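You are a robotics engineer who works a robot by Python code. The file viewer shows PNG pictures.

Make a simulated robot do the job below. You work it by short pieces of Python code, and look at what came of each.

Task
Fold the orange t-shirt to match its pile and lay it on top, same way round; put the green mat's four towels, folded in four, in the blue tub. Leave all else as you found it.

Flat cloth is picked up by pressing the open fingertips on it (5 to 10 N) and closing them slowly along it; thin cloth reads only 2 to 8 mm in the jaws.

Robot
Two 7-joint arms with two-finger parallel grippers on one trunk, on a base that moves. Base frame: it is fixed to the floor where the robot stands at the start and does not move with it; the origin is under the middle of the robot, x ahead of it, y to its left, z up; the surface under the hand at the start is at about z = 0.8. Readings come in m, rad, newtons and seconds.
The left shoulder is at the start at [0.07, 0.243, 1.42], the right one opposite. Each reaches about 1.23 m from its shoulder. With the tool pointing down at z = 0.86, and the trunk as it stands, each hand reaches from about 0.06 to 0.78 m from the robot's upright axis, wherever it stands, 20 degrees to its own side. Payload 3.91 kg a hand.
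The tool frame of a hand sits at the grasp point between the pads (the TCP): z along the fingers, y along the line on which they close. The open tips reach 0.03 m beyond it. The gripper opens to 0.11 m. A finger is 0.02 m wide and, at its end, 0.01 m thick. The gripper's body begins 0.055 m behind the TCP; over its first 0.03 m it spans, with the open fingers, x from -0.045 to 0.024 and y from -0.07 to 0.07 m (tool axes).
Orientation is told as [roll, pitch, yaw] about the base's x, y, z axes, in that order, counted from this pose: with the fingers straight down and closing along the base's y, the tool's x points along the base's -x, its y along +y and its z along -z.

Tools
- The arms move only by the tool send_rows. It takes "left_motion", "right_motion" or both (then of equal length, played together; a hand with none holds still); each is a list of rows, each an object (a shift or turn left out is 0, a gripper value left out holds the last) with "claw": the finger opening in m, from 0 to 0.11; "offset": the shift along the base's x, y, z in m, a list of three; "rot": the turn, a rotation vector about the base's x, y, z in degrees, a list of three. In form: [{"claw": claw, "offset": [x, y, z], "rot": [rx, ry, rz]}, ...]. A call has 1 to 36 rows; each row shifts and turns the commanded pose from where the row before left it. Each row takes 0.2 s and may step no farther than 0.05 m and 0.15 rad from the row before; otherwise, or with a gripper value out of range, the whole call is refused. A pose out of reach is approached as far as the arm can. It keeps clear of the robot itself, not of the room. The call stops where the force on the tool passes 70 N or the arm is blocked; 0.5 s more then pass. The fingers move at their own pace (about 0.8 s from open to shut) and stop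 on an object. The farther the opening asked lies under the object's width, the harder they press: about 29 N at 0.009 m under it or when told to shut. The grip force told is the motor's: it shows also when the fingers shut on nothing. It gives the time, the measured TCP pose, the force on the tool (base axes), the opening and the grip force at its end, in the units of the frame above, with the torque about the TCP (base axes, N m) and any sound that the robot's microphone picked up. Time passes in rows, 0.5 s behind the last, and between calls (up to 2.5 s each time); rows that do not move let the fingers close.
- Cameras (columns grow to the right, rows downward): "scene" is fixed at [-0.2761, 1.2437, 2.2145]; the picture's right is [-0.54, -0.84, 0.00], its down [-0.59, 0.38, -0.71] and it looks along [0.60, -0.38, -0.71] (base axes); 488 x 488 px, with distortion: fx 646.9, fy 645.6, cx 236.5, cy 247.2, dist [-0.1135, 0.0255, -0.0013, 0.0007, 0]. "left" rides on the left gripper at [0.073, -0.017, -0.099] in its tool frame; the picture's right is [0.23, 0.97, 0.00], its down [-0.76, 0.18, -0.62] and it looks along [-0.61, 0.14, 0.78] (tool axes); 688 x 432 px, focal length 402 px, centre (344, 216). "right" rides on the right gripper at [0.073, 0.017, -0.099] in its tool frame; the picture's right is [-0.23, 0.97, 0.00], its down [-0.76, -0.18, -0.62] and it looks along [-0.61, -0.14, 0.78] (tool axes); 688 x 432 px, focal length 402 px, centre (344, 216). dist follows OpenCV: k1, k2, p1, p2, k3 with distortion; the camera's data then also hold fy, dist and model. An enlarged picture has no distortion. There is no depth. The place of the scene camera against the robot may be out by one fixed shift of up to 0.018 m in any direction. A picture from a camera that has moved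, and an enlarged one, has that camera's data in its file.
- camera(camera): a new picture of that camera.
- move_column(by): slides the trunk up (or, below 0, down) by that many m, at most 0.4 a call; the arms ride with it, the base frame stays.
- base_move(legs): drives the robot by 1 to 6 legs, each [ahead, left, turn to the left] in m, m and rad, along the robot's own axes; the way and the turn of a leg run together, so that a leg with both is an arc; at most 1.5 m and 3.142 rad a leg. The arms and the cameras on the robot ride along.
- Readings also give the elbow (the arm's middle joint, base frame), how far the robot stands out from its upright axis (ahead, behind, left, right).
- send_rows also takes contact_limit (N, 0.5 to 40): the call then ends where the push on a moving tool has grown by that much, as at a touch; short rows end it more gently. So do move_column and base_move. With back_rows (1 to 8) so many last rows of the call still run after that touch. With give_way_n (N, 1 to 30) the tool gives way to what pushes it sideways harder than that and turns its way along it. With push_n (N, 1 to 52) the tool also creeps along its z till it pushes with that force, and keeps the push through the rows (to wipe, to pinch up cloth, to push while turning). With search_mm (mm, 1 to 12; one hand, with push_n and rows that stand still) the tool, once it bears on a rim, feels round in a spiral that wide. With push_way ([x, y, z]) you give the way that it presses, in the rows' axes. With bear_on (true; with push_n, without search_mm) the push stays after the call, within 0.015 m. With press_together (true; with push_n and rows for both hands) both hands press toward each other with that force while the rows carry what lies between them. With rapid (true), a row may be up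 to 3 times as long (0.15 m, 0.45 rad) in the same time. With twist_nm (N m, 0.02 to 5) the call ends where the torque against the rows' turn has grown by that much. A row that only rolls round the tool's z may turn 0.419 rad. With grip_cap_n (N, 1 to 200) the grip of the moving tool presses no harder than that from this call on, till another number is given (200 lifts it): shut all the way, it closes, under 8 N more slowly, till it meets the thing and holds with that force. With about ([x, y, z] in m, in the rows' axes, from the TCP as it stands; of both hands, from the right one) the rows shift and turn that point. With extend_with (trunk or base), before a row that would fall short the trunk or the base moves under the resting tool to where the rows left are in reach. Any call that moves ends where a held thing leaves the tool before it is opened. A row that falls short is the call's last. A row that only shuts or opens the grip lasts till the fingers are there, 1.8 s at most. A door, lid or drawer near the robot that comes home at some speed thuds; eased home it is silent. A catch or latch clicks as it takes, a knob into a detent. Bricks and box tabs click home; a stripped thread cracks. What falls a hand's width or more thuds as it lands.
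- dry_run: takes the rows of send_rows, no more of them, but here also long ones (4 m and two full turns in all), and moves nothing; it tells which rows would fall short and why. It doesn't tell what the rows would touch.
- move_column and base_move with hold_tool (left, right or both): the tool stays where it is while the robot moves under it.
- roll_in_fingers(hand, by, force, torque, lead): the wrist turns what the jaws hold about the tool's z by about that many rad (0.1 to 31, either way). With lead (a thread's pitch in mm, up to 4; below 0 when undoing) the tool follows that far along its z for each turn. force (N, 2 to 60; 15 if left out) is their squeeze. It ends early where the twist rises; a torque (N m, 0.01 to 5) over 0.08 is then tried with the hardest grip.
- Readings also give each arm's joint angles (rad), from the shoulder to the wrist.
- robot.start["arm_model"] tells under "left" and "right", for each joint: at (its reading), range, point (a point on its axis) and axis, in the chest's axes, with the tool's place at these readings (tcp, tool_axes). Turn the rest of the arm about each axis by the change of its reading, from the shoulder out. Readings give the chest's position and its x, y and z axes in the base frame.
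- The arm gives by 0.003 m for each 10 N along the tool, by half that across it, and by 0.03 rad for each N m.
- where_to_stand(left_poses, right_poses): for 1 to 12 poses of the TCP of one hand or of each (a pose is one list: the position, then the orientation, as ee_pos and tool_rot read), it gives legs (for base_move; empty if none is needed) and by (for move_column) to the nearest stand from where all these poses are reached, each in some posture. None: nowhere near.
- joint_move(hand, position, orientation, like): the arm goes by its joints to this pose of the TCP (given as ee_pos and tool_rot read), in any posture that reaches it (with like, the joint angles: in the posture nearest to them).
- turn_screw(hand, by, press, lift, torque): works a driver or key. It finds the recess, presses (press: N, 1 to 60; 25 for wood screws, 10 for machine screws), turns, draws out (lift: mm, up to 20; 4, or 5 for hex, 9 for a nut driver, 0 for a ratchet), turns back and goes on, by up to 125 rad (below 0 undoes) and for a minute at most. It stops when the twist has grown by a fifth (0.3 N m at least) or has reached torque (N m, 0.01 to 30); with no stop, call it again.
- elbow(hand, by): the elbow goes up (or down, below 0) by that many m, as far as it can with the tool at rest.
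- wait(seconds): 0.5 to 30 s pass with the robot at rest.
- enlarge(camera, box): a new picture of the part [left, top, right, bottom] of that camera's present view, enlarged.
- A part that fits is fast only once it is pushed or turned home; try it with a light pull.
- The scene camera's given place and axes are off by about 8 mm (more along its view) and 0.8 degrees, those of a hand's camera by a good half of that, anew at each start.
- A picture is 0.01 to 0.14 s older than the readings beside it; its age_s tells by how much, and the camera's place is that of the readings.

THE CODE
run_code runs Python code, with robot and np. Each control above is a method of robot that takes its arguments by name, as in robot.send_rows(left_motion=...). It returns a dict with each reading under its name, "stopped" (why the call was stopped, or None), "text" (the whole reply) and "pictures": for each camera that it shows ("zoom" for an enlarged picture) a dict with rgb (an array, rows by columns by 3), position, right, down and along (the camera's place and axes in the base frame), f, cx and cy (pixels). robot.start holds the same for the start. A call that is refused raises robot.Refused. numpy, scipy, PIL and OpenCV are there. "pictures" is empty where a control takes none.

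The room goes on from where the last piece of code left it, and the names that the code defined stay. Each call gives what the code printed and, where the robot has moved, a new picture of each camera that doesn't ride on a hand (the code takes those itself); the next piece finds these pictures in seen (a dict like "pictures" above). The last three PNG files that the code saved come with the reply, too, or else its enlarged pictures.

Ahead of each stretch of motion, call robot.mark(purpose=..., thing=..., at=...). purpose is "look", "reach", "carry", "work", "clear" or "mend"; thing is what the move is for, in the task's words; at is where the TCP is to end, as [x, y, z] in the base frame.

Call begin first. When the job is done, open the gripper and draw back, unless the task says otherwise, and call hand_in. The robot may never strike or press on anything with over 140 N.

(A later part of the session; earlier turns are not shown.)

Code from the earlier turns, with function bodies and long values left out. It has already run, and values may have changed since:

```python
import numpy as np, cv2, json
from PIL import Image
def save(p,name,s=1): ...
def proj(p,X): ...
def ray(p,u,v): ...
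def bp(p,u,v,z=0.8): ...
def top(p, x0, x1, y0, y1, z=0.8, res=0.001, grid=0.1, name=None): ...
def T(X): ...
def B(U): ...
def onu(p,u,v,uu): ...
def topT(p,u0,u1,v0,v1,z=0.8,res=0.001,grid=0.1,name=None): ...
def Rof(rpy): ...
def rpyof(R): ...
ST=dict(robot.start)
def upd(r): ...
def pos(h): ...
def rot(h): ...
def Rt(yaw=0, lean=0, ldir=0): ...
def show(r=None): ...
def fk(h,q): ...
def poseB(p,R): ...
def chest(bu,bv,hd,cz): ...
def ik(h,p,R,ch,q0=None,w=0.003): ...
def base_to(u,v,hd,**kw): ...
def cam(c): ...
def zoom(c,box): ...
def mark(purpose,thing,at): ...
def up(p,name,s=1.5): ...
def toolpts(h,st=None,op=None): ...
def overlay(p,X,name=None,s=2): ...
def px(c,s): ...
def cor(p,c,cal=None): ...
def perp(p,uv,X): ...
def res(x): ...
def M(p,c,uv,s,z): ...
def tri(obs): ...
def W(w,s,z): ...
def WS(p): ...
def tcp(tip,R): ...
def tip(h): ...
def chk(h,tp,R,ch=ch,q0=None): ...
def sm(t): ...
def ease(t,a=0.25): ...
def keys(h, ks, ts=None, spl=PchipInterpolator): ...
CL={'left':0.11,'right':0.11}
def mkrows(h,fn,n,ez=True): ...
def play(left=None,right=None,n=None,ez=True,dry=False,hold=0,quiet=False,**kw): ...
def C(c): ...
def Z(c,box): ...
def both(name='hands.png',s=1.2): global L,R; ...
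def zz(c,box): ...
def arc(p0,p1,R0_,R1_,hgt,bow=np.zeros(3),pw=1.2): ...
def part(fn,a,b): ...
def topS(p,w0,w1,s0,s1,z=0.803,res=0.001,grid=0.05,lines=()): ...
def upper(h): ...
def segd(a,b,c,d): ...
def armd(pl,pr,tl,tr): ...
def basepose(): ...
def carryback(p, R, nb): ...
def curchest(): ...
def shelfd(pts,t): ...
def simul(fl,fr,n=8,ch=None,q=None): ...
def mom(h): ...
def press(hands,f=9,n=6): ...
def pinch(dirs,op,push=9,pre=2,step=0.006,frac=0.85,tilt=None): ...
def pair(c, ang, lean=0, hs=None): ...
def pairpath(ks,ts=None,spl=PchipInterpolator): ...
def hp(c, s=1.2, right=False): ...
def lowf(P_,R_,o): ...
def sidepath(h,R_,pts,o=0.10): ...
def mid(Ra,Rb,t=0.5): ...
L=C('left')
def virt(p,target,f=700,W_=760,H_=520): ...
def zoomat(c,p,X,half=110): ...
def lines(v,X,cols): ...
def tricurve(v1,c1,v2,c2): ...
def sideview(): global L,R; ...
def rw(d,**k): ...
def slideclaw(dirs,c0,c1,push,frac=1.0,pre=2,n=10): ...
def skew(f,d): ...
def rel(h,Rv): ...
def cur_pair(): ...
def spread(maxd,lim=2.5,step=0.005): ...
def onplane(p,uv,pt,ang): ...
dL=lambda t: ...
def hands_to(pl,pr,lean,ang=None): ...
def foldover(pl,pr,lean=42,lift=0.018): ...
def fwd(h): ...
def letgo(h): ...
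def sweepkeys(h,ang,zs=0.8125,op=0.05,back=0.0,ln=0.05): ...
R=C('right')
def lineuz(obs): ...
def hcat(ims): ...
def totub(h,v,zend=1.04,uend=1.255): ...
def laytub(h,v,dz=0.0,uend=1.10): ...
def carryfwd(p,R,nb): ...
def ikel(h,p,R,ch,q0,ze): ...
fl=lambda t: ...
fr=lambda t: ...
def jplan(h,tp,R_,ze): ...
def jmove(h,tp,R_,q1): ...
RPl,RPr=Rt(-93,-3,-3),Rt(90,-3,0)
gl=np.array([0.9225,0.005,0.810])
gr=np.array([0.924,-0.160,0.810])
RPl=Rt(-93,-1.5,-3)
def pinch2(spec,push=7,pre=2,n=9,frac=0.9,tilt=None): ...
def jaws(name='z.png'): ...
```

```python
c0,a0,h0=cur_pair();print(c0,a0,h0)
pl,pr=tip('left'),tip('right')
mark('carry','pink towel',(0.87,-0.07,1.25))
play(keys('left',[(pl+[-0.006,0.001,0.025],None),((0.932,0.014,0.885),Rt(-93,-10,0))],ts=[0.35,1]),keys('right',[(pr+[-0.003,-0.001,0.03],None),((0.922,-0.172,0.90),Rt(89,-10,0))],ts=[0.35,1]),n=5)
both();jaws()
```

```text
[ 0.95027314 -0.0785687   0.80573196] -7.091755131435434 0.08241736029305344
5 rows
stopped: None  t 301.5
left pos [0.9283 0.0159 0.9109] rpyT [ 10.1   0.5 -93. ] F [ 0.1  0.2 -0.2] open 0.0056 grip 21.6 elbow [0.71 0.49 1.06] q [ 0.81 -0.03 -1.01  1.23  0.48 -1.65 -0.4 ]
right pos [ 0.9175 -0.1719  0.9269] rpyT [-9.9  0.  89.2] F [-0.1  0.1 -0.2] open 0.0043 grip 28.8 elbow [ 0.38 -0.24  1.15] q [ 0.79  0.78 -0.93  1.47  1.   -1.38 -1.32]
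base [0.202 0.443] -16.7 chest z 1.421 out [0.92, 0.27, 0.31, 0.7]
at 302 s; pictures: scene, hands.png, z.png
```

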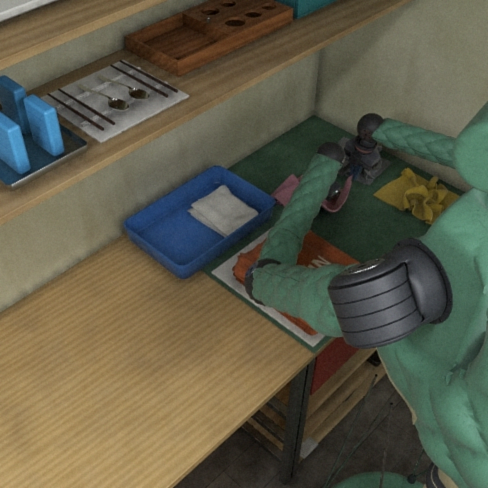

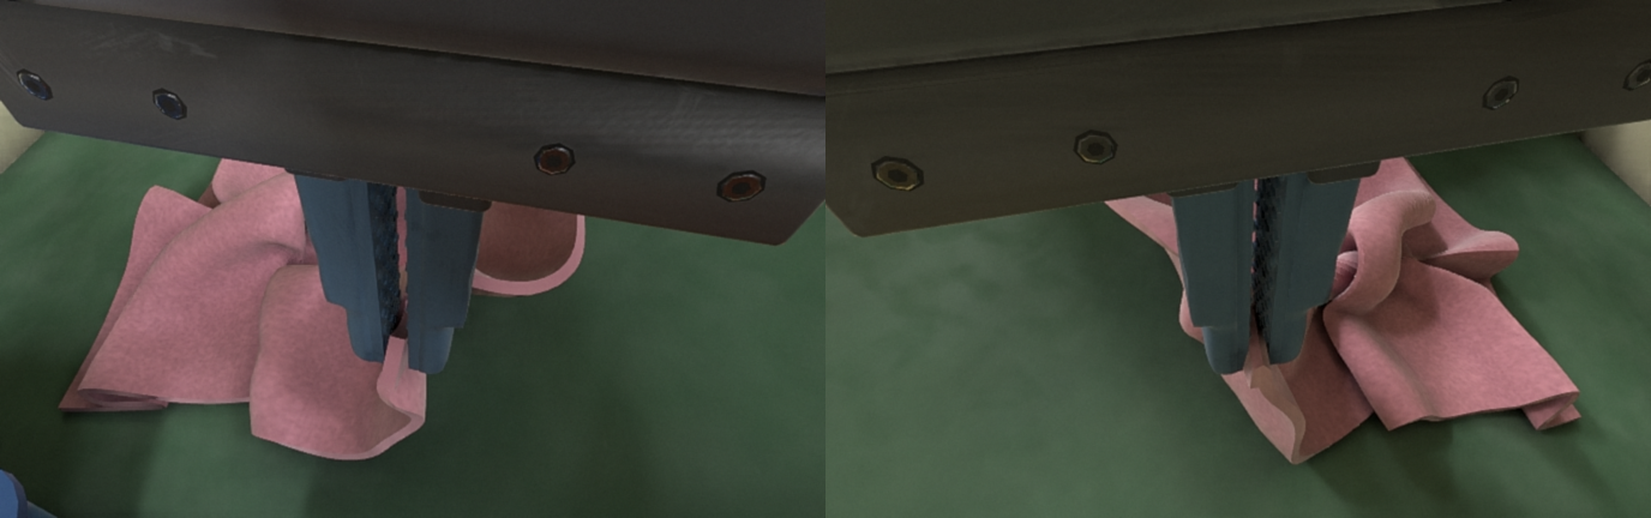

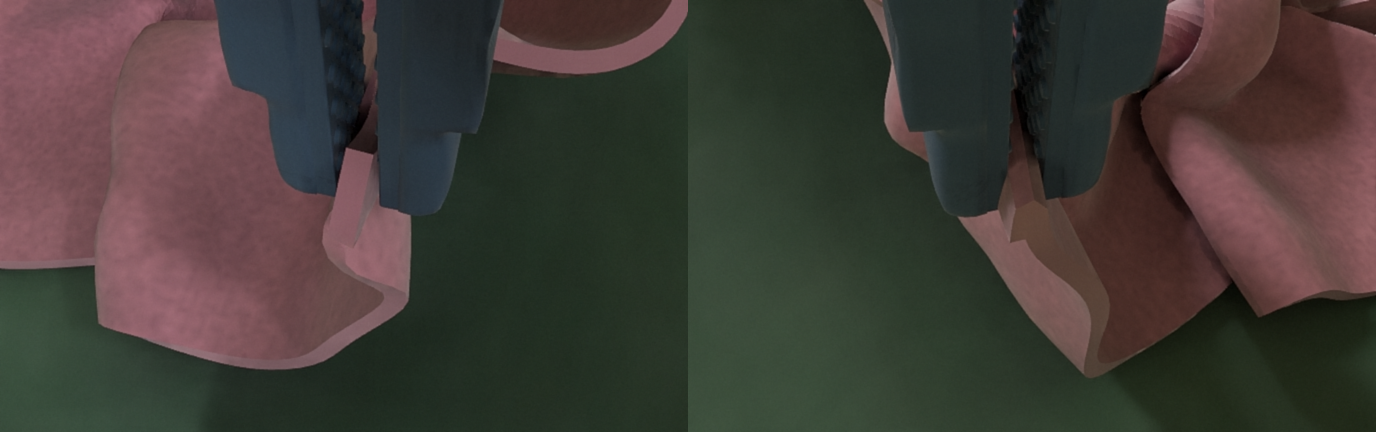

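```python
c0,a0,h0=cur_pair();print(c0,a0,h0)
ul,ur=pairpath([(c0,a0,-10,h0),((0.90,-0.075,1.03),-4,-24,0.105),((0.875,-0.07,1.17),-8,-40,0.11),((0.865,-0.05,1.285),-12,-52,0.112)],ts=[0,0.35,0.7,1])
dz=lambda t:np.array([0,0,-0.008+0.013*min(1,2*t)])
ul2,ur2=skew(ul,dz),skew(ur,lambda t:-dz(t))
q=simul(ul2,ur2,5)
for nb in[(0.2,0.5,7.5),(0.2,0.52,15)]:
    print([carryfwd(*f(1)[:2],nb)[0].round(3) for f in(ul2,ur2)])
play(ul2,ur2,n=12,dry=True)
```

```text
[ 0.92811952 -0.07804757  0.88935623] -3.3447713046964225 0.09405770119592412
0.00 l e0.000 q[ 0.8 -0.  -1.   1.2  0.5 -1.6 -0.4] elb[0.71 0.48 1.06] shelf0.30 rwall0.50 r e0.000 q[ 0.8  0.8 -0.9  1.4  1.  -1.4 -1.3] elb[ 0.39 -0.25  1.14] shelf0.29 rwall0.24 d0.19
0.20 l e0.000 q[ 0.8  0.  -1.   1.4  0.4 -1.7 -0.3] elb[0.72 0.5  1.07] shelf0.25 rwall0.51 r e0.000 q[ 0.8  0.9 -0.9  1.6  1.  -1.3 -1.2] elb[ 0.35 -0.28  1.17] shelf0.26 rwall0.21 d0.20
0.40 l e0.000 q[ 0.9  0.  -1.   1.6  0.4 -1.8 -0.3] elb[0.74 0.51 1.09] shelf0.23 rwall0.52 r e0.000 q[ 0.8  1.  -0.8  1.8  1.  -1.3 -1.2] elb[ 0.31 -0.3   1.19] shelf0.25 rwall0.18 d0.21
0.60 l e0.000 q[ 1.   0.1 -1.1  1.7  0.3 -1.9 -0.3] elb[0.77 0.51 1.12] shelf0.23 rwall0.52 r e0.000 q[ 0.7  1.  -0.7  1.9  0.9 -1.2 -1. ] elb[ 0.27 -0.32  1.22] shelf0.26 rwall0.16 d0.22
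0.80 l e0.000 q[ 1.   0.1 -1.1  1.8  0.2 -1.9 -0.3] elb[0.79 0.52 1.16] shelf0.20 rwall0.53 r e0.000 q[ 0.7  1.1 -0.7  2.   0.9 -1.2 -0.9] elb[ 0.25 -0.33  1.24] shelf0.23 rwall0.15 d0.22
1.00 l e0.000 q[ 1.1  0.1 -1.1  1.9  0.2 -1.9 -0.4] elb[0.81 0.53 1.19] shelf0.15 rwall0.55 r e0.000 q[ 0.8  1.1 -0.6  2.1  0.8 -1.2 -0.8] elb[ 0.25 -0.34  1.25] shelf0.20 rwall0.15 d0.22
[array([0.983, 0.432, 1.29 ]), array([1.03 , 0.213, 1.28 ])]
[array([0.985, 0.554, 1.29 ]), array([1.061, 0.344, 1.28 ])]
12 every row is in reach
at 302 s; pictures: scene
```

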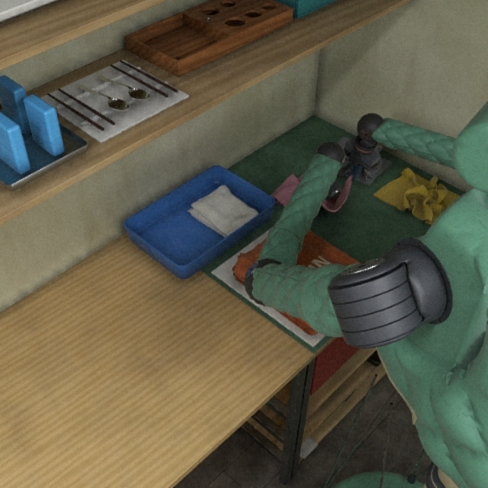

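```python
ul,ur=pairpath([(c0,a0,-10,h0),((0.90,-0.075,1.03),-4,-24,0.105),((0.878,-0.07,1.17),-8,-40,0.11),((0.87,-0.04,1.295),-12,-52,0.112)],ts=[0,0.35,0.7,1])
ul2,ur2=skew(ul,dz),skew(ur,lambda t:-dz(t))
play(ul2,ur2,n=14)
both();save(Z('scene',[270,40,470,260]),'z.png',1.8)
```

```text
14 rows
stopped: None  t 304.8
left pos [0.8705 0.0743 1.319 ] rpyT [  52.1    0.  -101.7] F [ 0.5 -0.3 -0.9] open 0.0053 grip 21.0 elbow [0.82 0.54 1.2 ] q [ 1.12  0.12 -1.08  1.92  0.22 -1.96 -0.37]
right pos [ 0.8237 -0.1449  1.3084] rpyT [-52.2  -0.3  77.7] F [ 0.1  0.2 -0.1] open 0.0043 grip 29.3 elbow [ 0.25 -0.33  1.26] q [ 0.79  1.12 -0.62  2.16  0.79 -1.25 -0.79]
base [0.202 0.443] -16.7 chest z 1.4212 out [0.8, 0.27, 0.36, 0.82]
at 306 s; pictures: scene, hands.png, z.png
```

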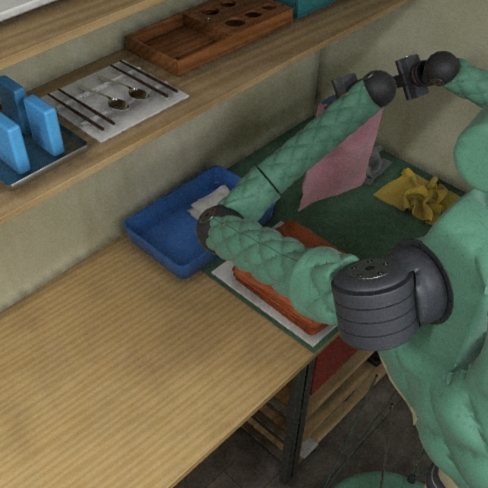

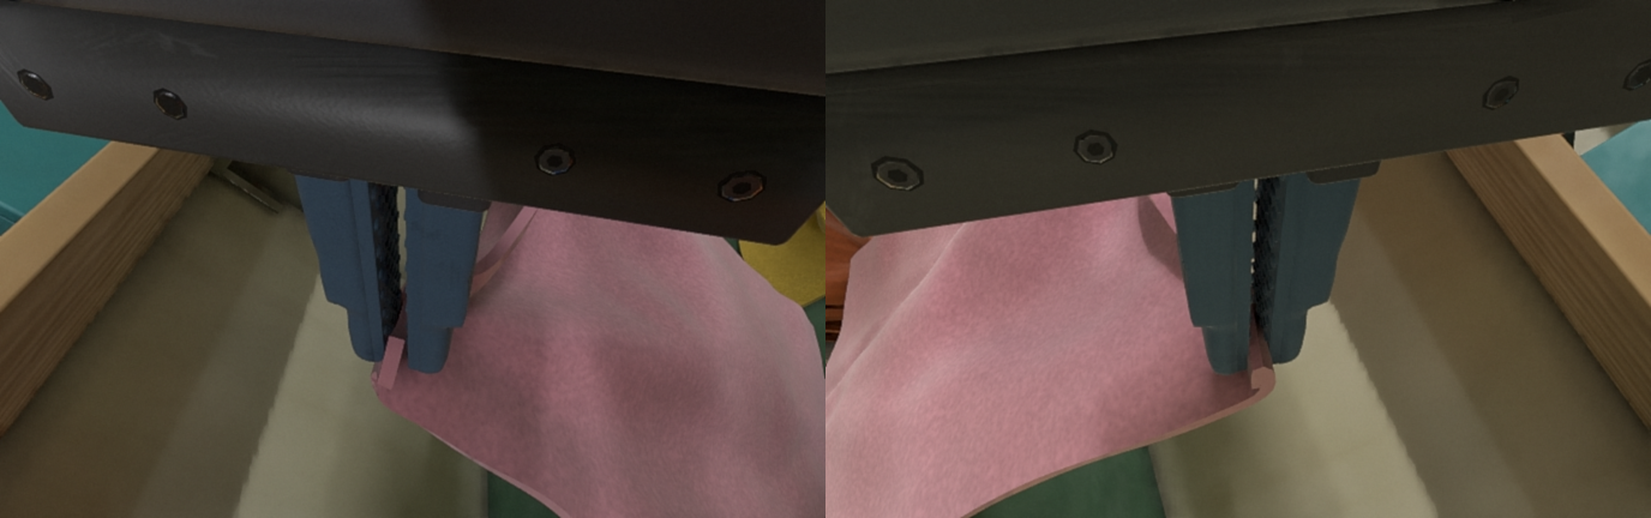

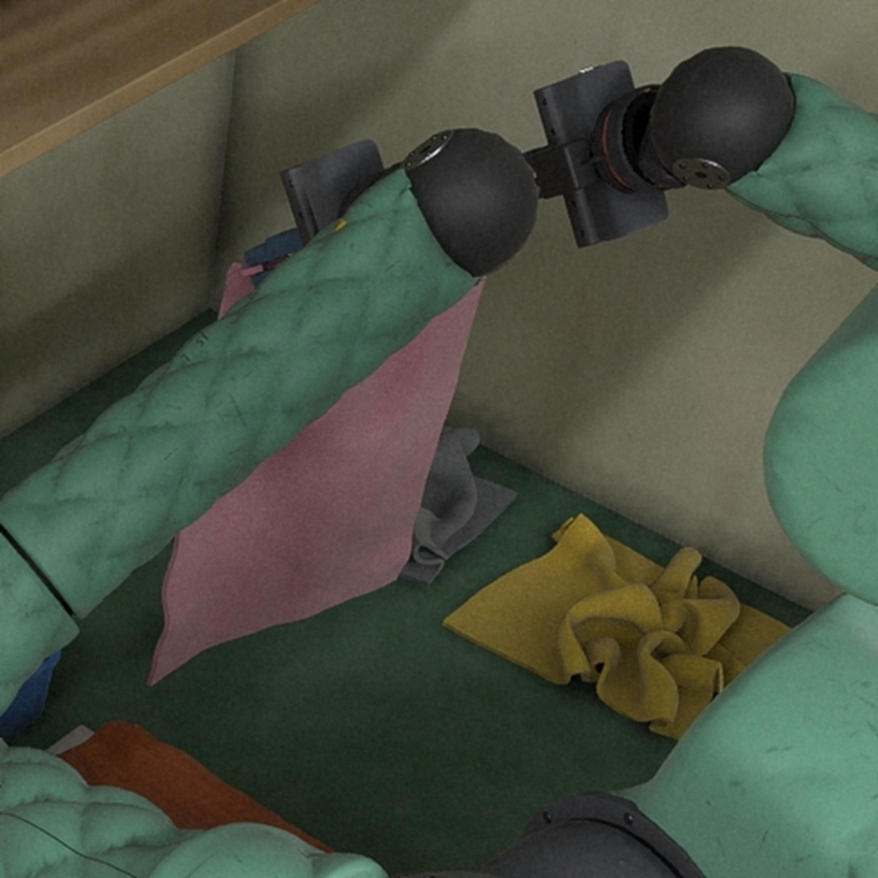

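```python
zs=Z('scene',[270,40,470,260]);c0,a0,h0=cur_pair()
for c in[(150,686),(400,579)]:print(onplane(zs,px(c,1.8),c0+[0.012,0,0],a0).round(3))
Zyel=Z('scene',[375,155,465,235])
mark('work','pink towel',pos('left')+[0,0.01,0])
spread(0.016,lim=1.8,step=0.004)
jaws()
```

```text
[0.916 0.117 0.934]
[ 0.862 -0.135  0.925]
stopped: stopped in row 4 (left hand): the force on the tool changed by as much as was asked; the commanded pose now lies on the row's line, as far along as the tool got  t 309.9
left pos [0.8729 0.0829 1.3189] rpyT [  52.1    0.  -101.8] F [ 0.4 -2.3 -0.8] open 0.0053 grip 20.3 elbow [0.82 0.55 1.2 ] q [ 1.12  0.14 -1.08  1.93  0.23 -1.96 -0.38]
right pos [ 0.8219 -0.1551  1.3082] rpyT [-52.2  -0.3  77.8] F [ 0.8  1.9 -0.1] open 0.0043 grip 28.8 elbow [ 0.24 -0.33  1.27] q [ 0.78  1.13 -0.61  2.15  0.8  -1.23 -0.81]
base [0.202 0.443] -16.7 chest z 1.4212 out [0.8, 0.27, 0.37, 0.83]
(array([ 0.87054746, -0.04098984,  1.29513775]), np.float64(-12.090888873402093), np.float64(0.12175878739941882))
at 310 s; pictures: scene, z.png
```

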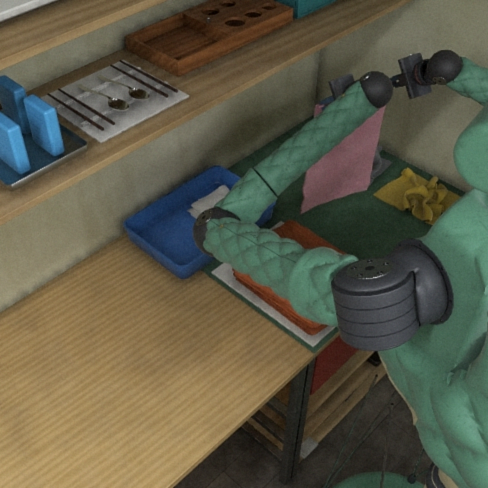

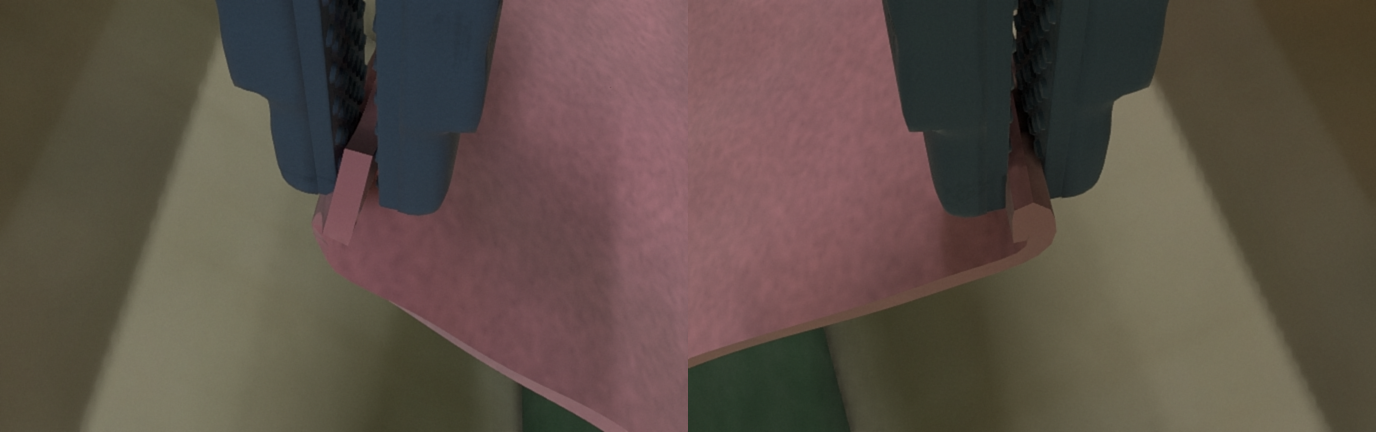

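```python
c0,a0,h0=cur_pair()
ul,ur=pairpath([(c0,a0,-52,h0),((0.885,0.15,1.285),-15,-52,0.119),((0.885,0.33,1.28),-20,-50,0.119)])
dz=lambda t:np.array([0,0,0.005*(1-t)])
ul2,ur2=skew(ul,dz),skew(ur,lambda t:-dz(t))
q=simul(ul2,ur2,3)
nb=(0.2,0.48,5)
pp=[carryfwd(*f(1)[:2],nb)[0] for f in(ul2,ur2)];print(pp)
cc=(pp[0]+pp[1])/2
vl,vr=pairpath([(cc,1.7,-50,0.119),((0.925,0.66,1.19),0,-42,0.119),((0.895,0.66,1.115),0,-33,0.119),((0.815,0.66,1.045),0,-20,0.119),((0.715,0.66,0.975),0,-3,0.119),((0.80,0.66,0.915),0,22,0.119),((0.885,0.66,0.822),0,42,0.119)])
q=simul(vl,vr,6,chest(*nb,1.42),q)
```

```text
0.00 l e0.000 q[ 1.1  0.1 -1.1  1.9  0.2 -1.9 -0.4] elb[0.82 0.55 1.2 ] shelf0.14 rwall0.57 r e0.000 q[ 0.8  1.1 -0.6  2.1  0.8 -1.2 -0.8] elb[ 0.26 -0.34  1.26] shelf0.19 rwall0.15 d0.24
0.33 l e0.000 q[ 1.   0.4 -1.   2.1  0.3 -1.9 -0.4] elb[0.81 0.67 1.18] shelf0.13 rwall0.69 r e0.000 q[ 0.9  0.9 -0.7  2.2  0.6 -1.5 -0.7] elb[ 0.35 -0.3   1.21] shelf0.19 rwall0.19 d0.24
0.67 l e0.000 q[ 0.9  0.6 -0.9  2.3  0.4 -1.8 -0.5] elb[0.78 0.81 1.18] shelf0.13 rwall0.82 r e0.000 q[ 0.9  0.7 -0.9  2.3  0.5 -1.8 -0.5] elb[ 0.46 -0.23  1.18] shelf0.19 rwall0.26 d0.24
1.00 l e0.000 q[ 0.8  0.9 -0.7  2.4  0.6 -1.6 -0.6] elb[0.72 0.95 1.21] shelf0.13 rwall0.93 r e0.000 q[ 1.1  0.5 -1.1  2.3  0.4 -2.  -0.3] elb[ 0.56 -0.15  1.2 ] shelf0.20 rwall0.33 d0.24
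[array([0.87285336, 0.74664287, 1.28      ]), array([0.87983276, 0.50874523, 1.28      ])]
0.00 l e0.000 q[ 0.9  0.9 -0.7  2.4  0.6 -1.6 -0.6] elb[0.51 1.14 1.2 ] shelf0.17 rwall1.21 r e0.000 q[ 1.1  0.5 -1.1  2.3  0.4 -2.  -0.3] elb[0.75 0.06 1.2 ] shelf0.17 rwall0.54 d0.24
0.17 l e0.000 q[ 0.8  0.9 -0.8  2.2  0.7 -1.5 -0.7] elb[0.49 1.15 1.18] shelf0.18 rwall1.21 r e0.000 q[ 1.   0.4 -1.1  2.1  0.4 -1.9 -0.3] elb[0.74 0.08 1.16] shelf0.18 rwall0.56 d0.24
0.33 l e0.000 q[ 0.7  0.9 -0.8  2.2  0.7 -1.5 -0.7] elb[0.47 1.15 1.17] shelf0.23 rwall1.21 r e0.000 q[ 0.9  0.4 -1.1  2.1  0.5 -1.9 -0.3] elb[0.71 0.08 1.12] shelf0.23 rwall0.56 d0.24
0.50 l e0.000 q[ 0.6  0.9 -0.8  2.2  0.8 -1.6 -0.6] elb[0.43 1.16 1.16] shelf0.29 rwall1.21 r e0.000 q[ 0.8  0.4 -1.1  2.1  0.6 -1.9 -0.2] elb[0.68 0.08 1.08] shelf0.29 rwall0.56 d0.24
0.67 l e0.000 q[ 0.5  1.  -0.9  2.3  1.  -1.7 -0.6] elb[0.4  1.17 1.15] shelf0.35 rwall1.21 r e0.000 q[ 0.6  0.4 -1.1  2.2  0.8 -2.  -0.1] elb[0.62 0.08 1.02] shelf0.35 rwall0.56 d0.24
0.83 l e0.000 q[ 0.7  0.7 -0.9  1.8  1.2 -1.9 -0.8] elb[0.49 1.09 1.11] shelf0.29 rwall1.21 r e0.000 q[ 0.7  0.3 -1.   1.7  1.1 -2.  -0.4] elb[0.64 0.12 1.02] shelf0.29 rwall0.60 d0.24
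1.00 l e0.000 q[ 0.9  0.5 -1.2  1.2  1.4 -2.  -1. ] elb[0.6  1.   1.12] shelf0.37 rwall1.21 r e0.000 q[ 0.8  0.2 -1.   1.2  1.3 -2.  -0.6] elb[0.68 0.19 1.05] shelf0.39 rwall0.67 d0.24
at 310 s; pictures: none, as the robot has not moved
```

```python
mark('carry','pink towel',(0.86,0.63,1.30))
r=play(ul2,ur2,n=11)
if not r['stopped'] and T(ST['left_elbow'])[0]<0.85:
    base_to(*nb)
zs=Z('scene',[60,150,300,420]);save(zs,'z.png',1.8);print(cur_pair())
```

```text
11 rows
stopped: None  t 313.7
left pos [0.903  0.451  1.2989] rpyT [  50.3    0.  -109.8] F [ 0.7 -0.8 -0.6] open 0.0053 grip 20.7 elbow [0.73 0.95 1.2 ] q [ 0.84  0.86 -0.72  2.4   0.6  -1.66 -0.57]
right pos [0.8222 0.2271 1.2997] rpyT [-50.1   0.4  69.9] F [-0.1  0.1 -0.4] open 0.0043 grip 28.7 elbow [ 0.55 -0.13  1.17] q [ 1.    0.44 -0.98  2.31  0.35 -2.02 -0.38]
base [0.202 0.443] -16.6 chest z 1.4212 out [0.71, 0.27, 0.73, 0.53]
stopped: None  t 315.9
left pos [0.8475 0.7477 1.2992] rpyT [ 50.1  -0.2 -88.4] F [ 0.8  0.  -0.6] open 0.0053 grip 20.6 elbow [0.5  1.14 1.2 ] q [ 0.84  0.86 -0.72  2.4   0.6  -1.66 -0.58]
right pos [0.8542 0.5099 1.2998] rpyT [-50.1   0.3  91.2] F [ 0.3 -0.1 -0.2] open 0.0043 grip 28.8 elbow [0.73 0.08 1.17] q [ 1.    0.44 -0.98  2.31  0.35 -2.02 -0.38]
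base [0.197 0.473] 5.1 chest z 1.4212 out [0.71, 0.27, 0.74, 0.53]
(array([0.8738723 , 0.62924597, 1.28024727]), np.float64(1.6063072866397334), np.float64(0.11903865792912793))
at 316 s; pictures: scene, z.png
```

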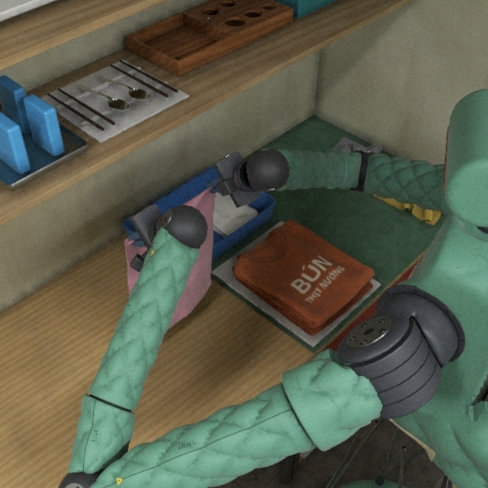

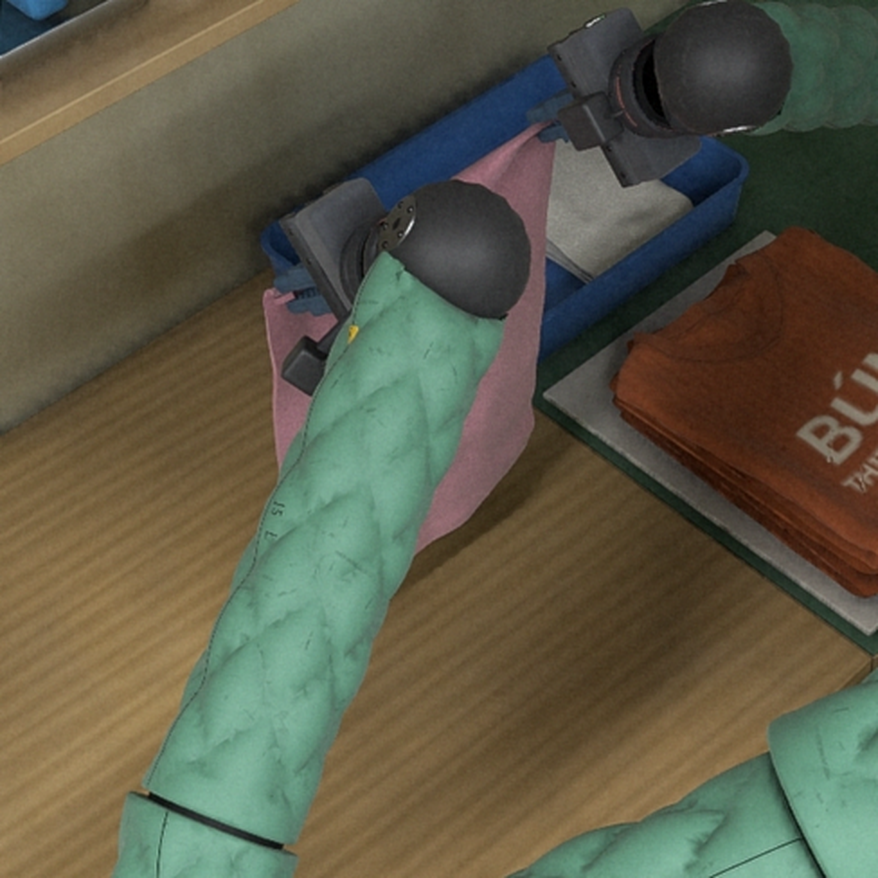

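```python
c0,a0,h0=cur_pair();VC=0.645
vl,vr=pairpath([(c0,a0,-50,0.119),((0.925,VC,1.205),0,-44,0.119),((0.895,VC,1.125),0,-34,0.119),((0.815,VC,1.05),0,-20,0.119),((0.715,VC,0.975),0,-4,0.119)],ts=[0,0.24,0.46,0.72,1])
mark('work','pink towel',(0.713,VC,1.005))
r=play(vl,vr,n=15)
both();zs=Z('scene',[60,250,280,470]);save(zs,'z.png',1.6)
```

```text
15 rows
stopped: None  t 320.3
left pos [0.7131 0.7627 1.0049] rpyT [  4.1   0.  -90.1] F [ 0.5 -0.  -0.1] open 0.0053 grip 20.7 elbow [0.4  1.16 1.14] q [ 0.52  0.95 -0.88  2.28  0.94 -1.69 -0.58]
right pos [0.7135 0.5258 1.0049] rpyT [-4.1  0.  90. ] F [-0.1  0.2 -0.1] open 0.0041 grip 29.4 elbow [0.68 0.03 1.12] q [ 0.87  0.53 -1.34  2.19  0.91 -1.78  0.02]
base [0.197 0.472] 5.0 chest z 1.4207 out [0.6, 0.27, 0.76, 0.57]
at 320 s; pictures: scene, hands.png, z.png
```

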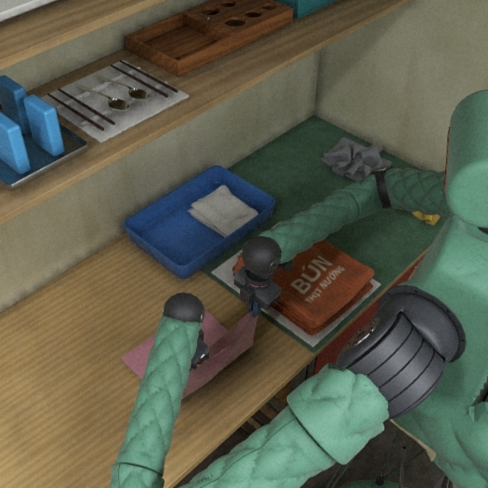

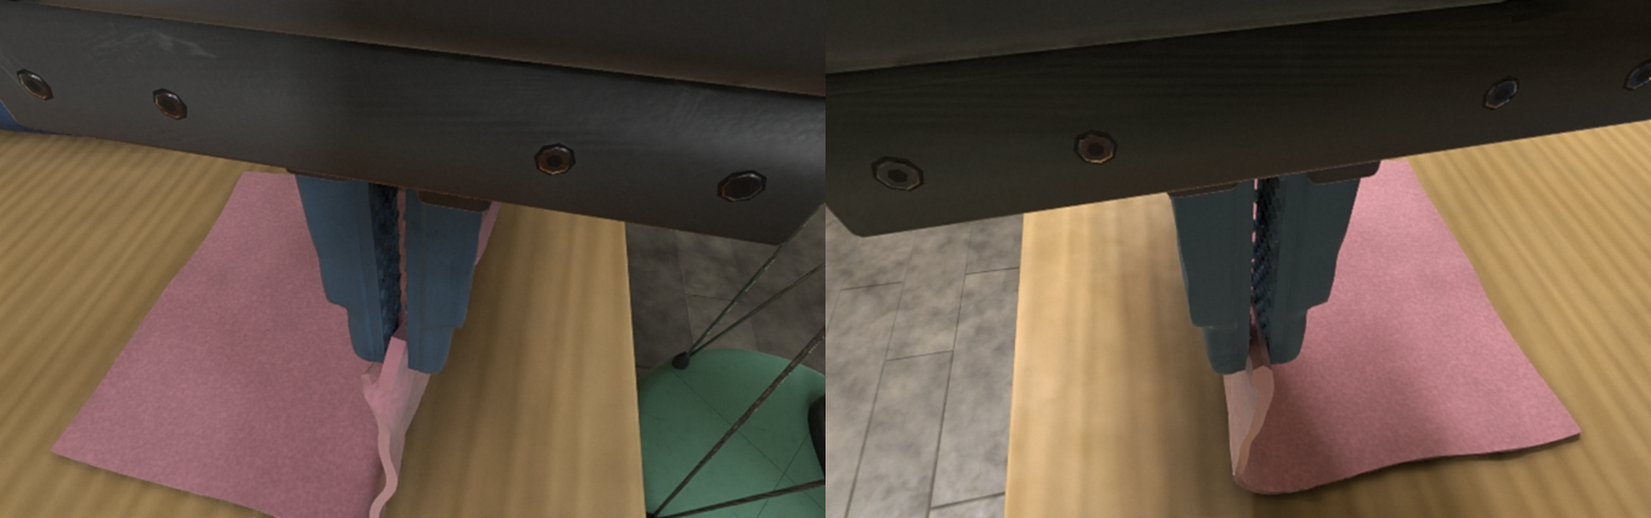

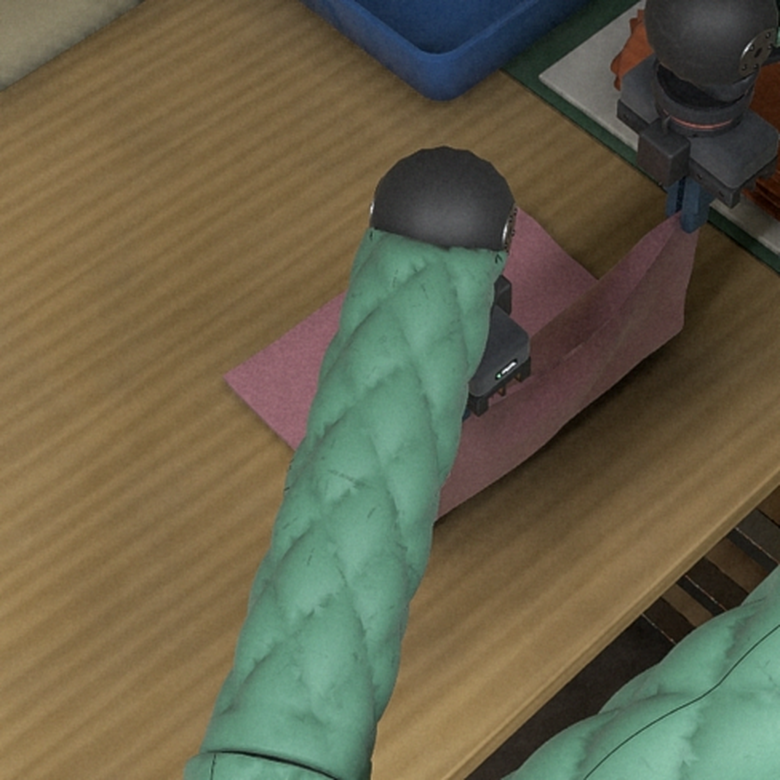

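```python
cl=T(bp(L,*hp((52,451)),0.803));cr=T(bp(R,*hp((1580,434),right=True),0.803));print(cl.round(4),cr.round(4),T(bp(L,*hp((244,172)),0.804)).round(4),np.linalg.norm(cl-cr))
print(T(bp(zs,*px((224,377),1.6),0.803)).round(4),T(bp(R,*hp((1262,493),right=True),0.803)).round(4),tip('left'),tip('right'))
Image.fromarray(np.hstack([zz('left',[294,60,434,190]),zz('right',[254,60,394,190])])).save('z.png')
topT(L,0.65,1.0,0.45,0.85,z=0.803,res=0.0006,grid=0.05,name='t.png');
```

```text
[0.9545 0.7907 0.803 ] [0.9494 0.5148 0.803 ] [0.9487 0.5188 0.804 ] 0.27592411929820704
[0.9566 0.7884 0.803 ] [0.7373 0.5218 0.803 ] [0.71524545 0.76270835 0.97497773] [0.71564651 0.52576392 0.97497773]
at 320 s; pictures: z.png, t.png
```

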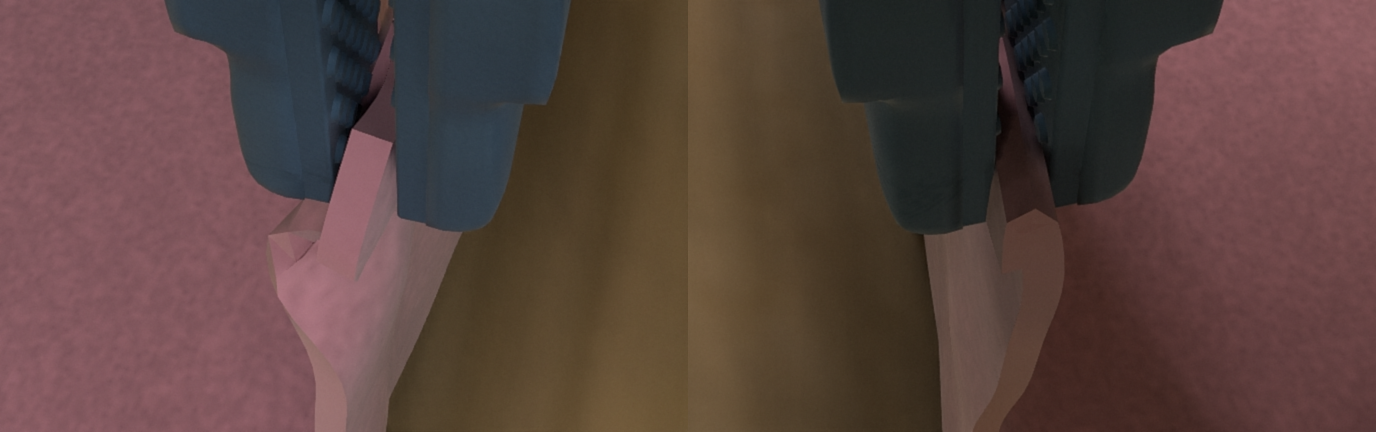

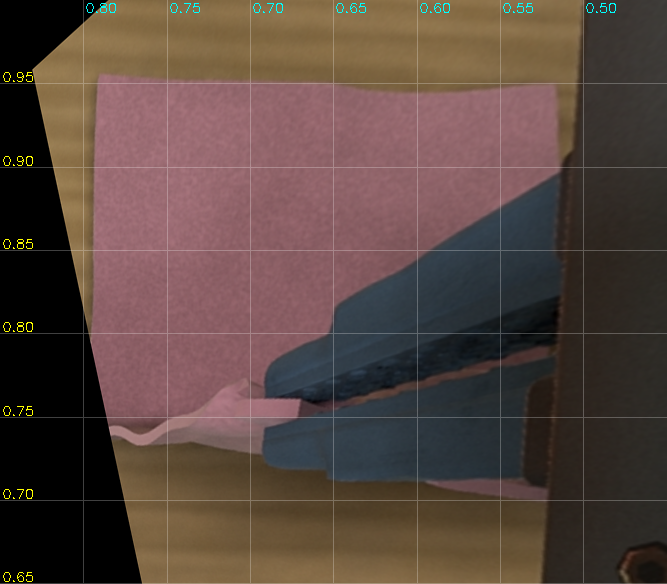

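```python
fl,fr=foldover((0.923,0.771,0.822),(0.920,0.533,0.822),lean=42)
mark('work','pink towel',(0.942,0.652,0.844))
r=play(fl,fr,n=11)
both();zs=Z('scene',[80,270,260,450]);save(zs,'z.png',1.6)
```

```text
11 rows
stopped: None  t 323.8
left pos [0.9438 0.771  0.8441] rpyT [-42.1   0.2 -90.7] F [-0.  -0.2  0.5] open 0.0051 grip 20.4 elbow [0.65 0.99 1.18] q [ 1.04  0.5  -1.47  1.12  1.58 -1.86 -1.03]
right pos [0.9402 0.5321 0.8441] rpyT [41.7 -0.1 89.2] F [-0.2  0.5 -0.3] open 0.0041 grip 29.3 elbow [0.72 0.17 1.11] q [ 0.94  0.26 -1.29  1.09  1.55 -1.82 -0.65]
base [0.197 0.472] 5.0 chest z 1.4204 out [0.97, 0.27, 0.56, 0.44]
at 324 s; pictures: scene, hands.png, z.png
```

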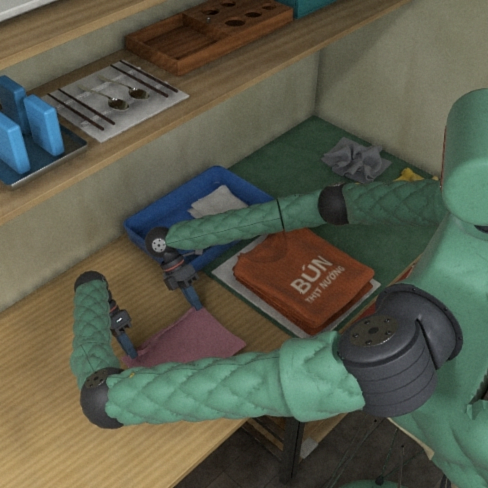

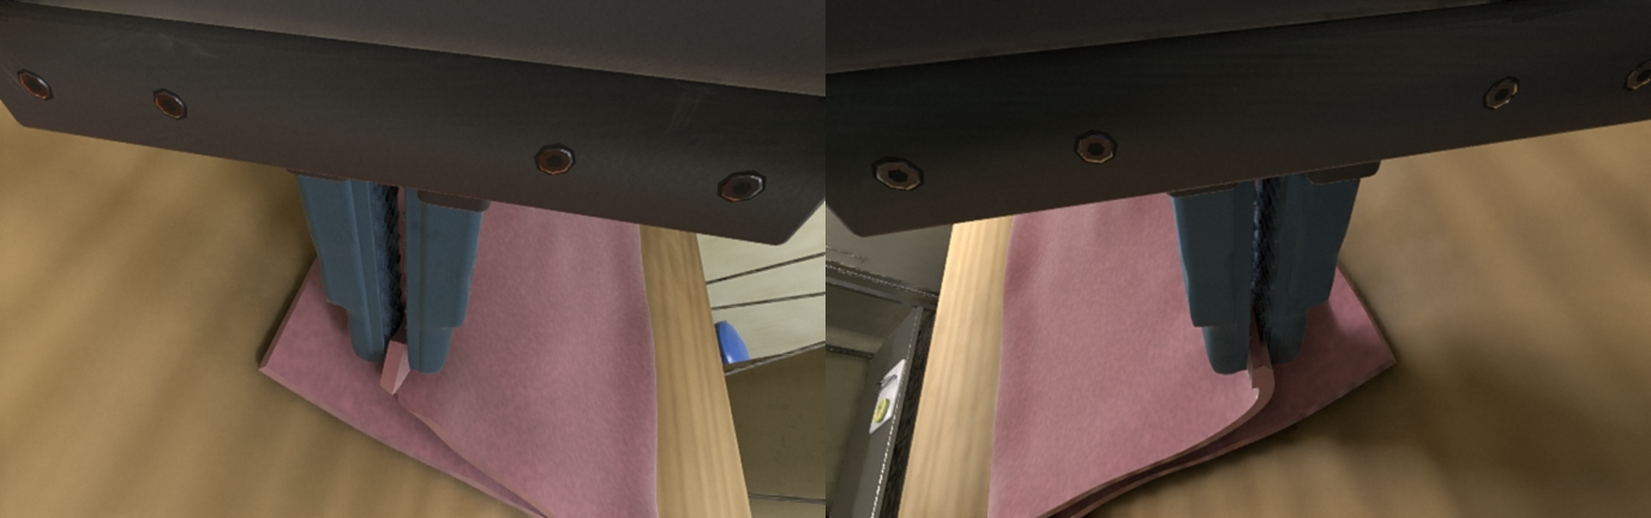

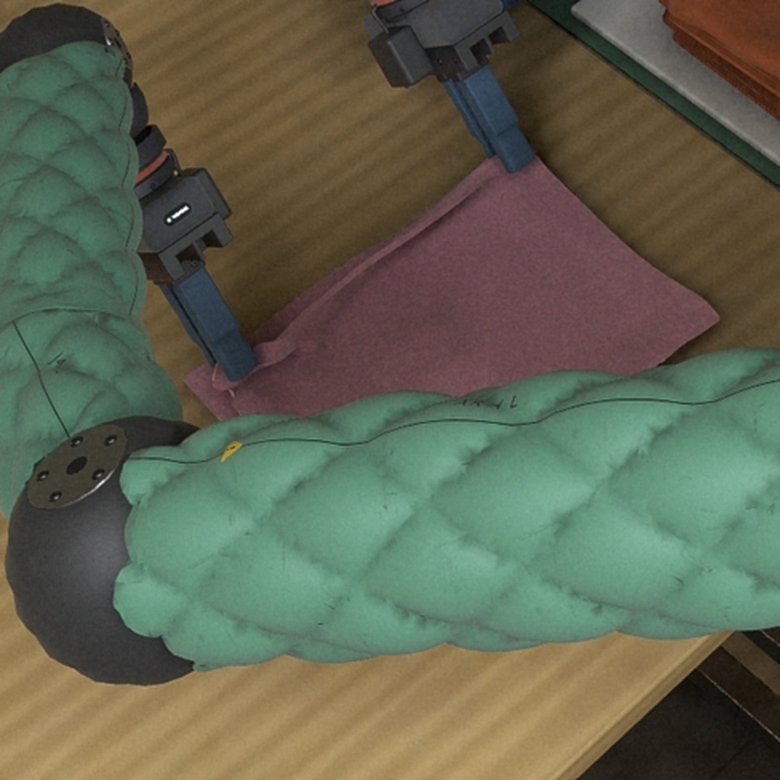

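```python
mark('clear','pink towel',(0.96,0.65,0.865))
r=play(letgo('left'),letgo('right'),n=5)
both();zs=Z('scene',[100,290,230,400]);save(zs,'z.png',1.6)
```

```text
5 rows
stopped: None  t 325.3
left pos [0.9573 0.7709 0.8642] rpyT [-42.1   0.  -90.7] F [ 0.1 -0.4  0.6] open 0.05 grip 0.1 elbow [0.65 0.98 1.18] q [ 1.06  0.5  -1.46  1.11  1.59 -1.88 -1.03]
right pos [0.9534 0.5321 0.8646] rpyT [42.   0.  89.2] F [0.2 0.1 0. ] open 0.0503 grip 0.1 elbow [0.73 0.17 1.12] q [ 0.96  0.26 -1.27  1.09  1.56 -1.85 -0.65]
base [0.197 0.472] 5.0 chest z 1.4203 out [0.98, 0.27, 0.56, 0.44]
at 325 s; pictures: scene, hands.png, z.png
```

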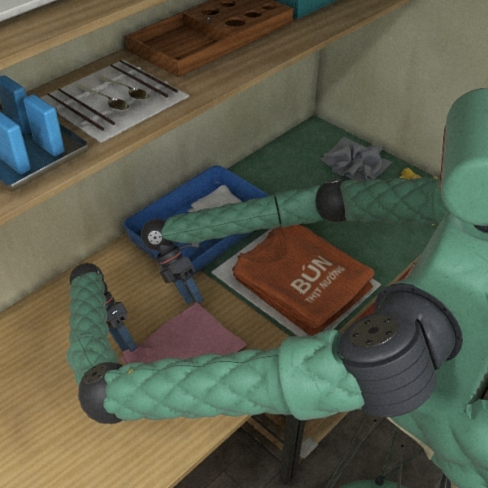

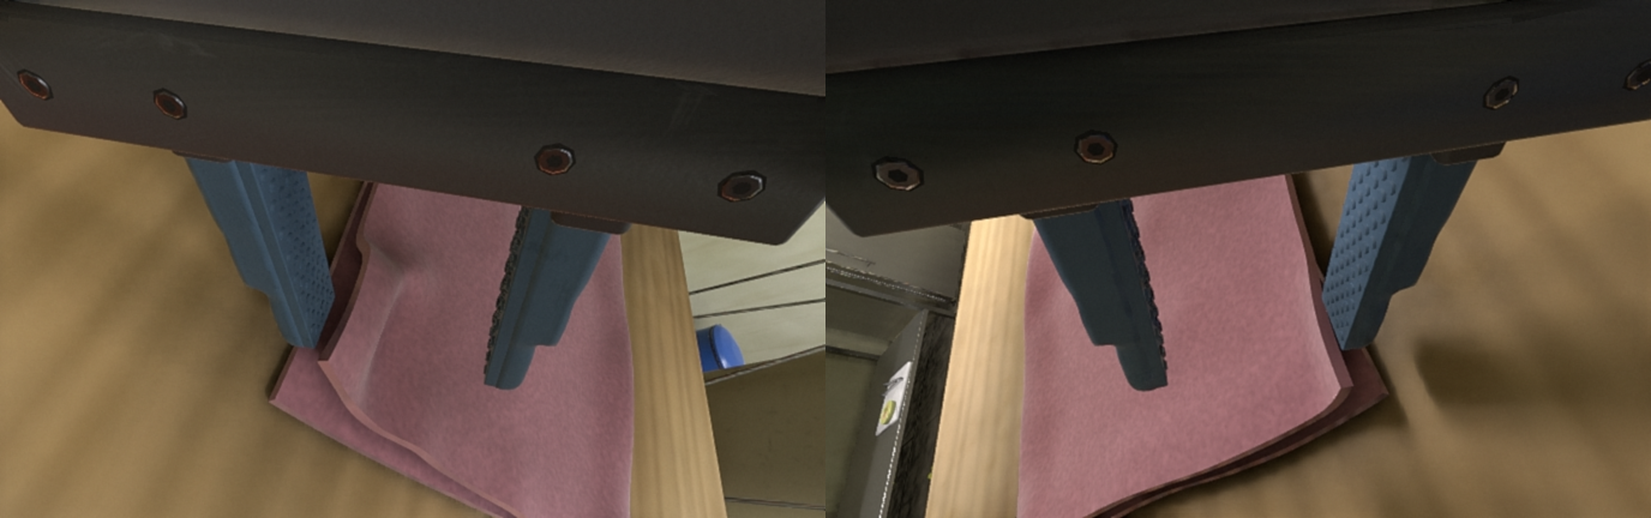

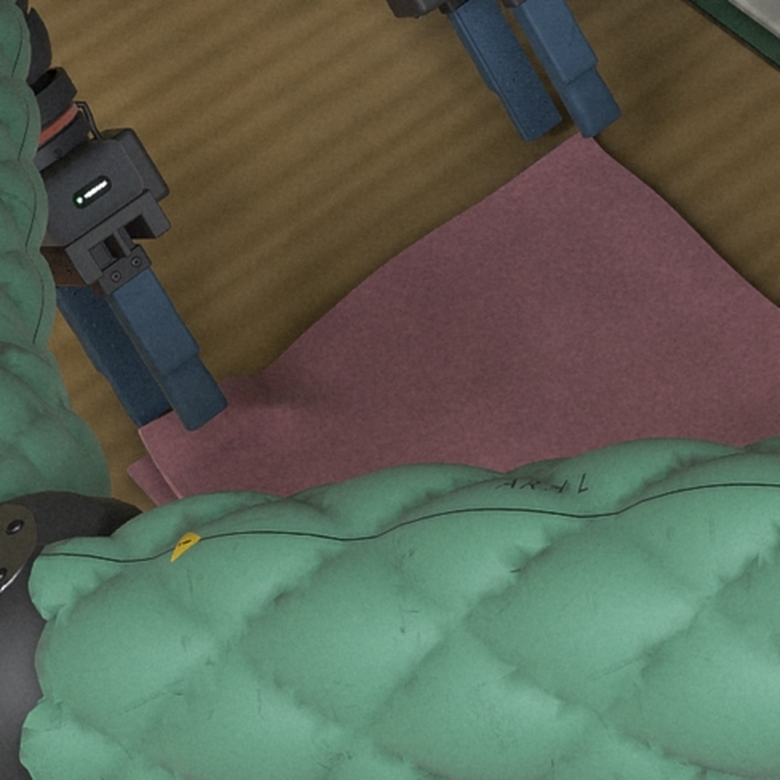

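```python
RC=Rt(-1)
fr=keys('right',[((0.915,0.575,0.885),mid(rot('right'),RC,0.45),0.06),((0.855,0.645,0.88),mid(rot('right'),RC,0.93),0.07),((0.849,0.653,0.855),RC,0.07)],ts=[0.4,0.82,1])
fl=keys('left',[((0.94,0.80,0.89),mid(rot('left'),Rt(-112),0.4),0.045),((0.90,0.88,0.97),Rt(-112),0.04)],ts=[0.4,1])
q=simul(fl,fr,3)
mark('reach','pink towel',(0.849,0.653,0.885))
r=play(fl,fr,n=12)
both();zs=Z('scene',[90,280,270,440]);save(zs,'z.png',1.6)
a=topT(zs,0.70,1.0,0.46,0.84,z=0.808,res=0.0006,grid=0.05);b=topT(R,0.70,1.0,0.46,0.84,z=0.808,res=0.0006,grid=0.05)
Image.fromarray(np.hstack([a,b])).save('t.png')
```

```text
0.00 l e0.000 q[ 1.1  0.5 -1.5  1.1  1.6 -1.9 -1.1] elb[0.66 0.97 1.18] shelf0.32 rwall1.21 r e0.000 q[ 1.   0.2 -1.3  1.   1.6 -1.9 -0.7] elb[0.74 0.18 1.12] shelf0.33 rwall0.67 d0.24
0.33 l e0.000 q[ 1.1  0.6 -1.4  1.3  1.5 -1.7 -1.1] elb[0.63 1.04 1.21] shelf0.28 rwall1.21 r e0.000 q[ 0.9  0.3 -1.2  1.4  1.4 -1.7  0.1] elb[0.72 0.13 1.11] shelf0.30 rwall0.62 d0.23
0.67 l e0.000 q[ 1.1  0.8 -1.4  1.6  1.4 -1.6 -1.2] elb[0.58 1.11 1.24] shelf0.24 rwall1.21 r e0.000 q[ 0.8  0.3 -1.2  1.6  1.1 -1.6  0.9] elb[0.7  0.15 1.07] shelf0.30 rwall0.63 d0.22
1.00 l e0.000 q[ 1.1  1.  -1.4  1.8  1.3 -1.4 -1.2] elb[0.5  1.18 1.27] shelf0.22 rwall1.21 r e0.000 q[ 0.8  0.2 -1.2  1.6  0.8 -1.7  1.3] elb[0.68 0.18 1.05] shelf0.34 rwall0.67 d0.23
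18 rows
stopped: None  t 329.5
left pos [0.9003 0.8799 1.0005] rpyT [ 1.000e-01  1.000e-01 -1.123e+02] F [ 0.3 -0.3 -0.4] open 0.0389 grip 0.0 elbow [0.5  1.18 1.28] q [ 1.09  0.99 -1.37  1.81  1.25 -1.43 -1.22]
right pos [0.8498 0.653  0.8848] rpyT [ 0.1  0.2 -0.7] F [ 0.1  0.4 -0.2] open 0.0694 grip 0.0 elbow [0.7  0.17 1.08] q [ 0.85  0.26 -1.32  1.62  0.88 -1.61  1.35]
base [0.197 0.472] 5.0 chest z 1.4219 out [0.8, 0.27, 0.77, 0.43]
at 330 s; pictures: scene, hands.png, z.png, t.png
```

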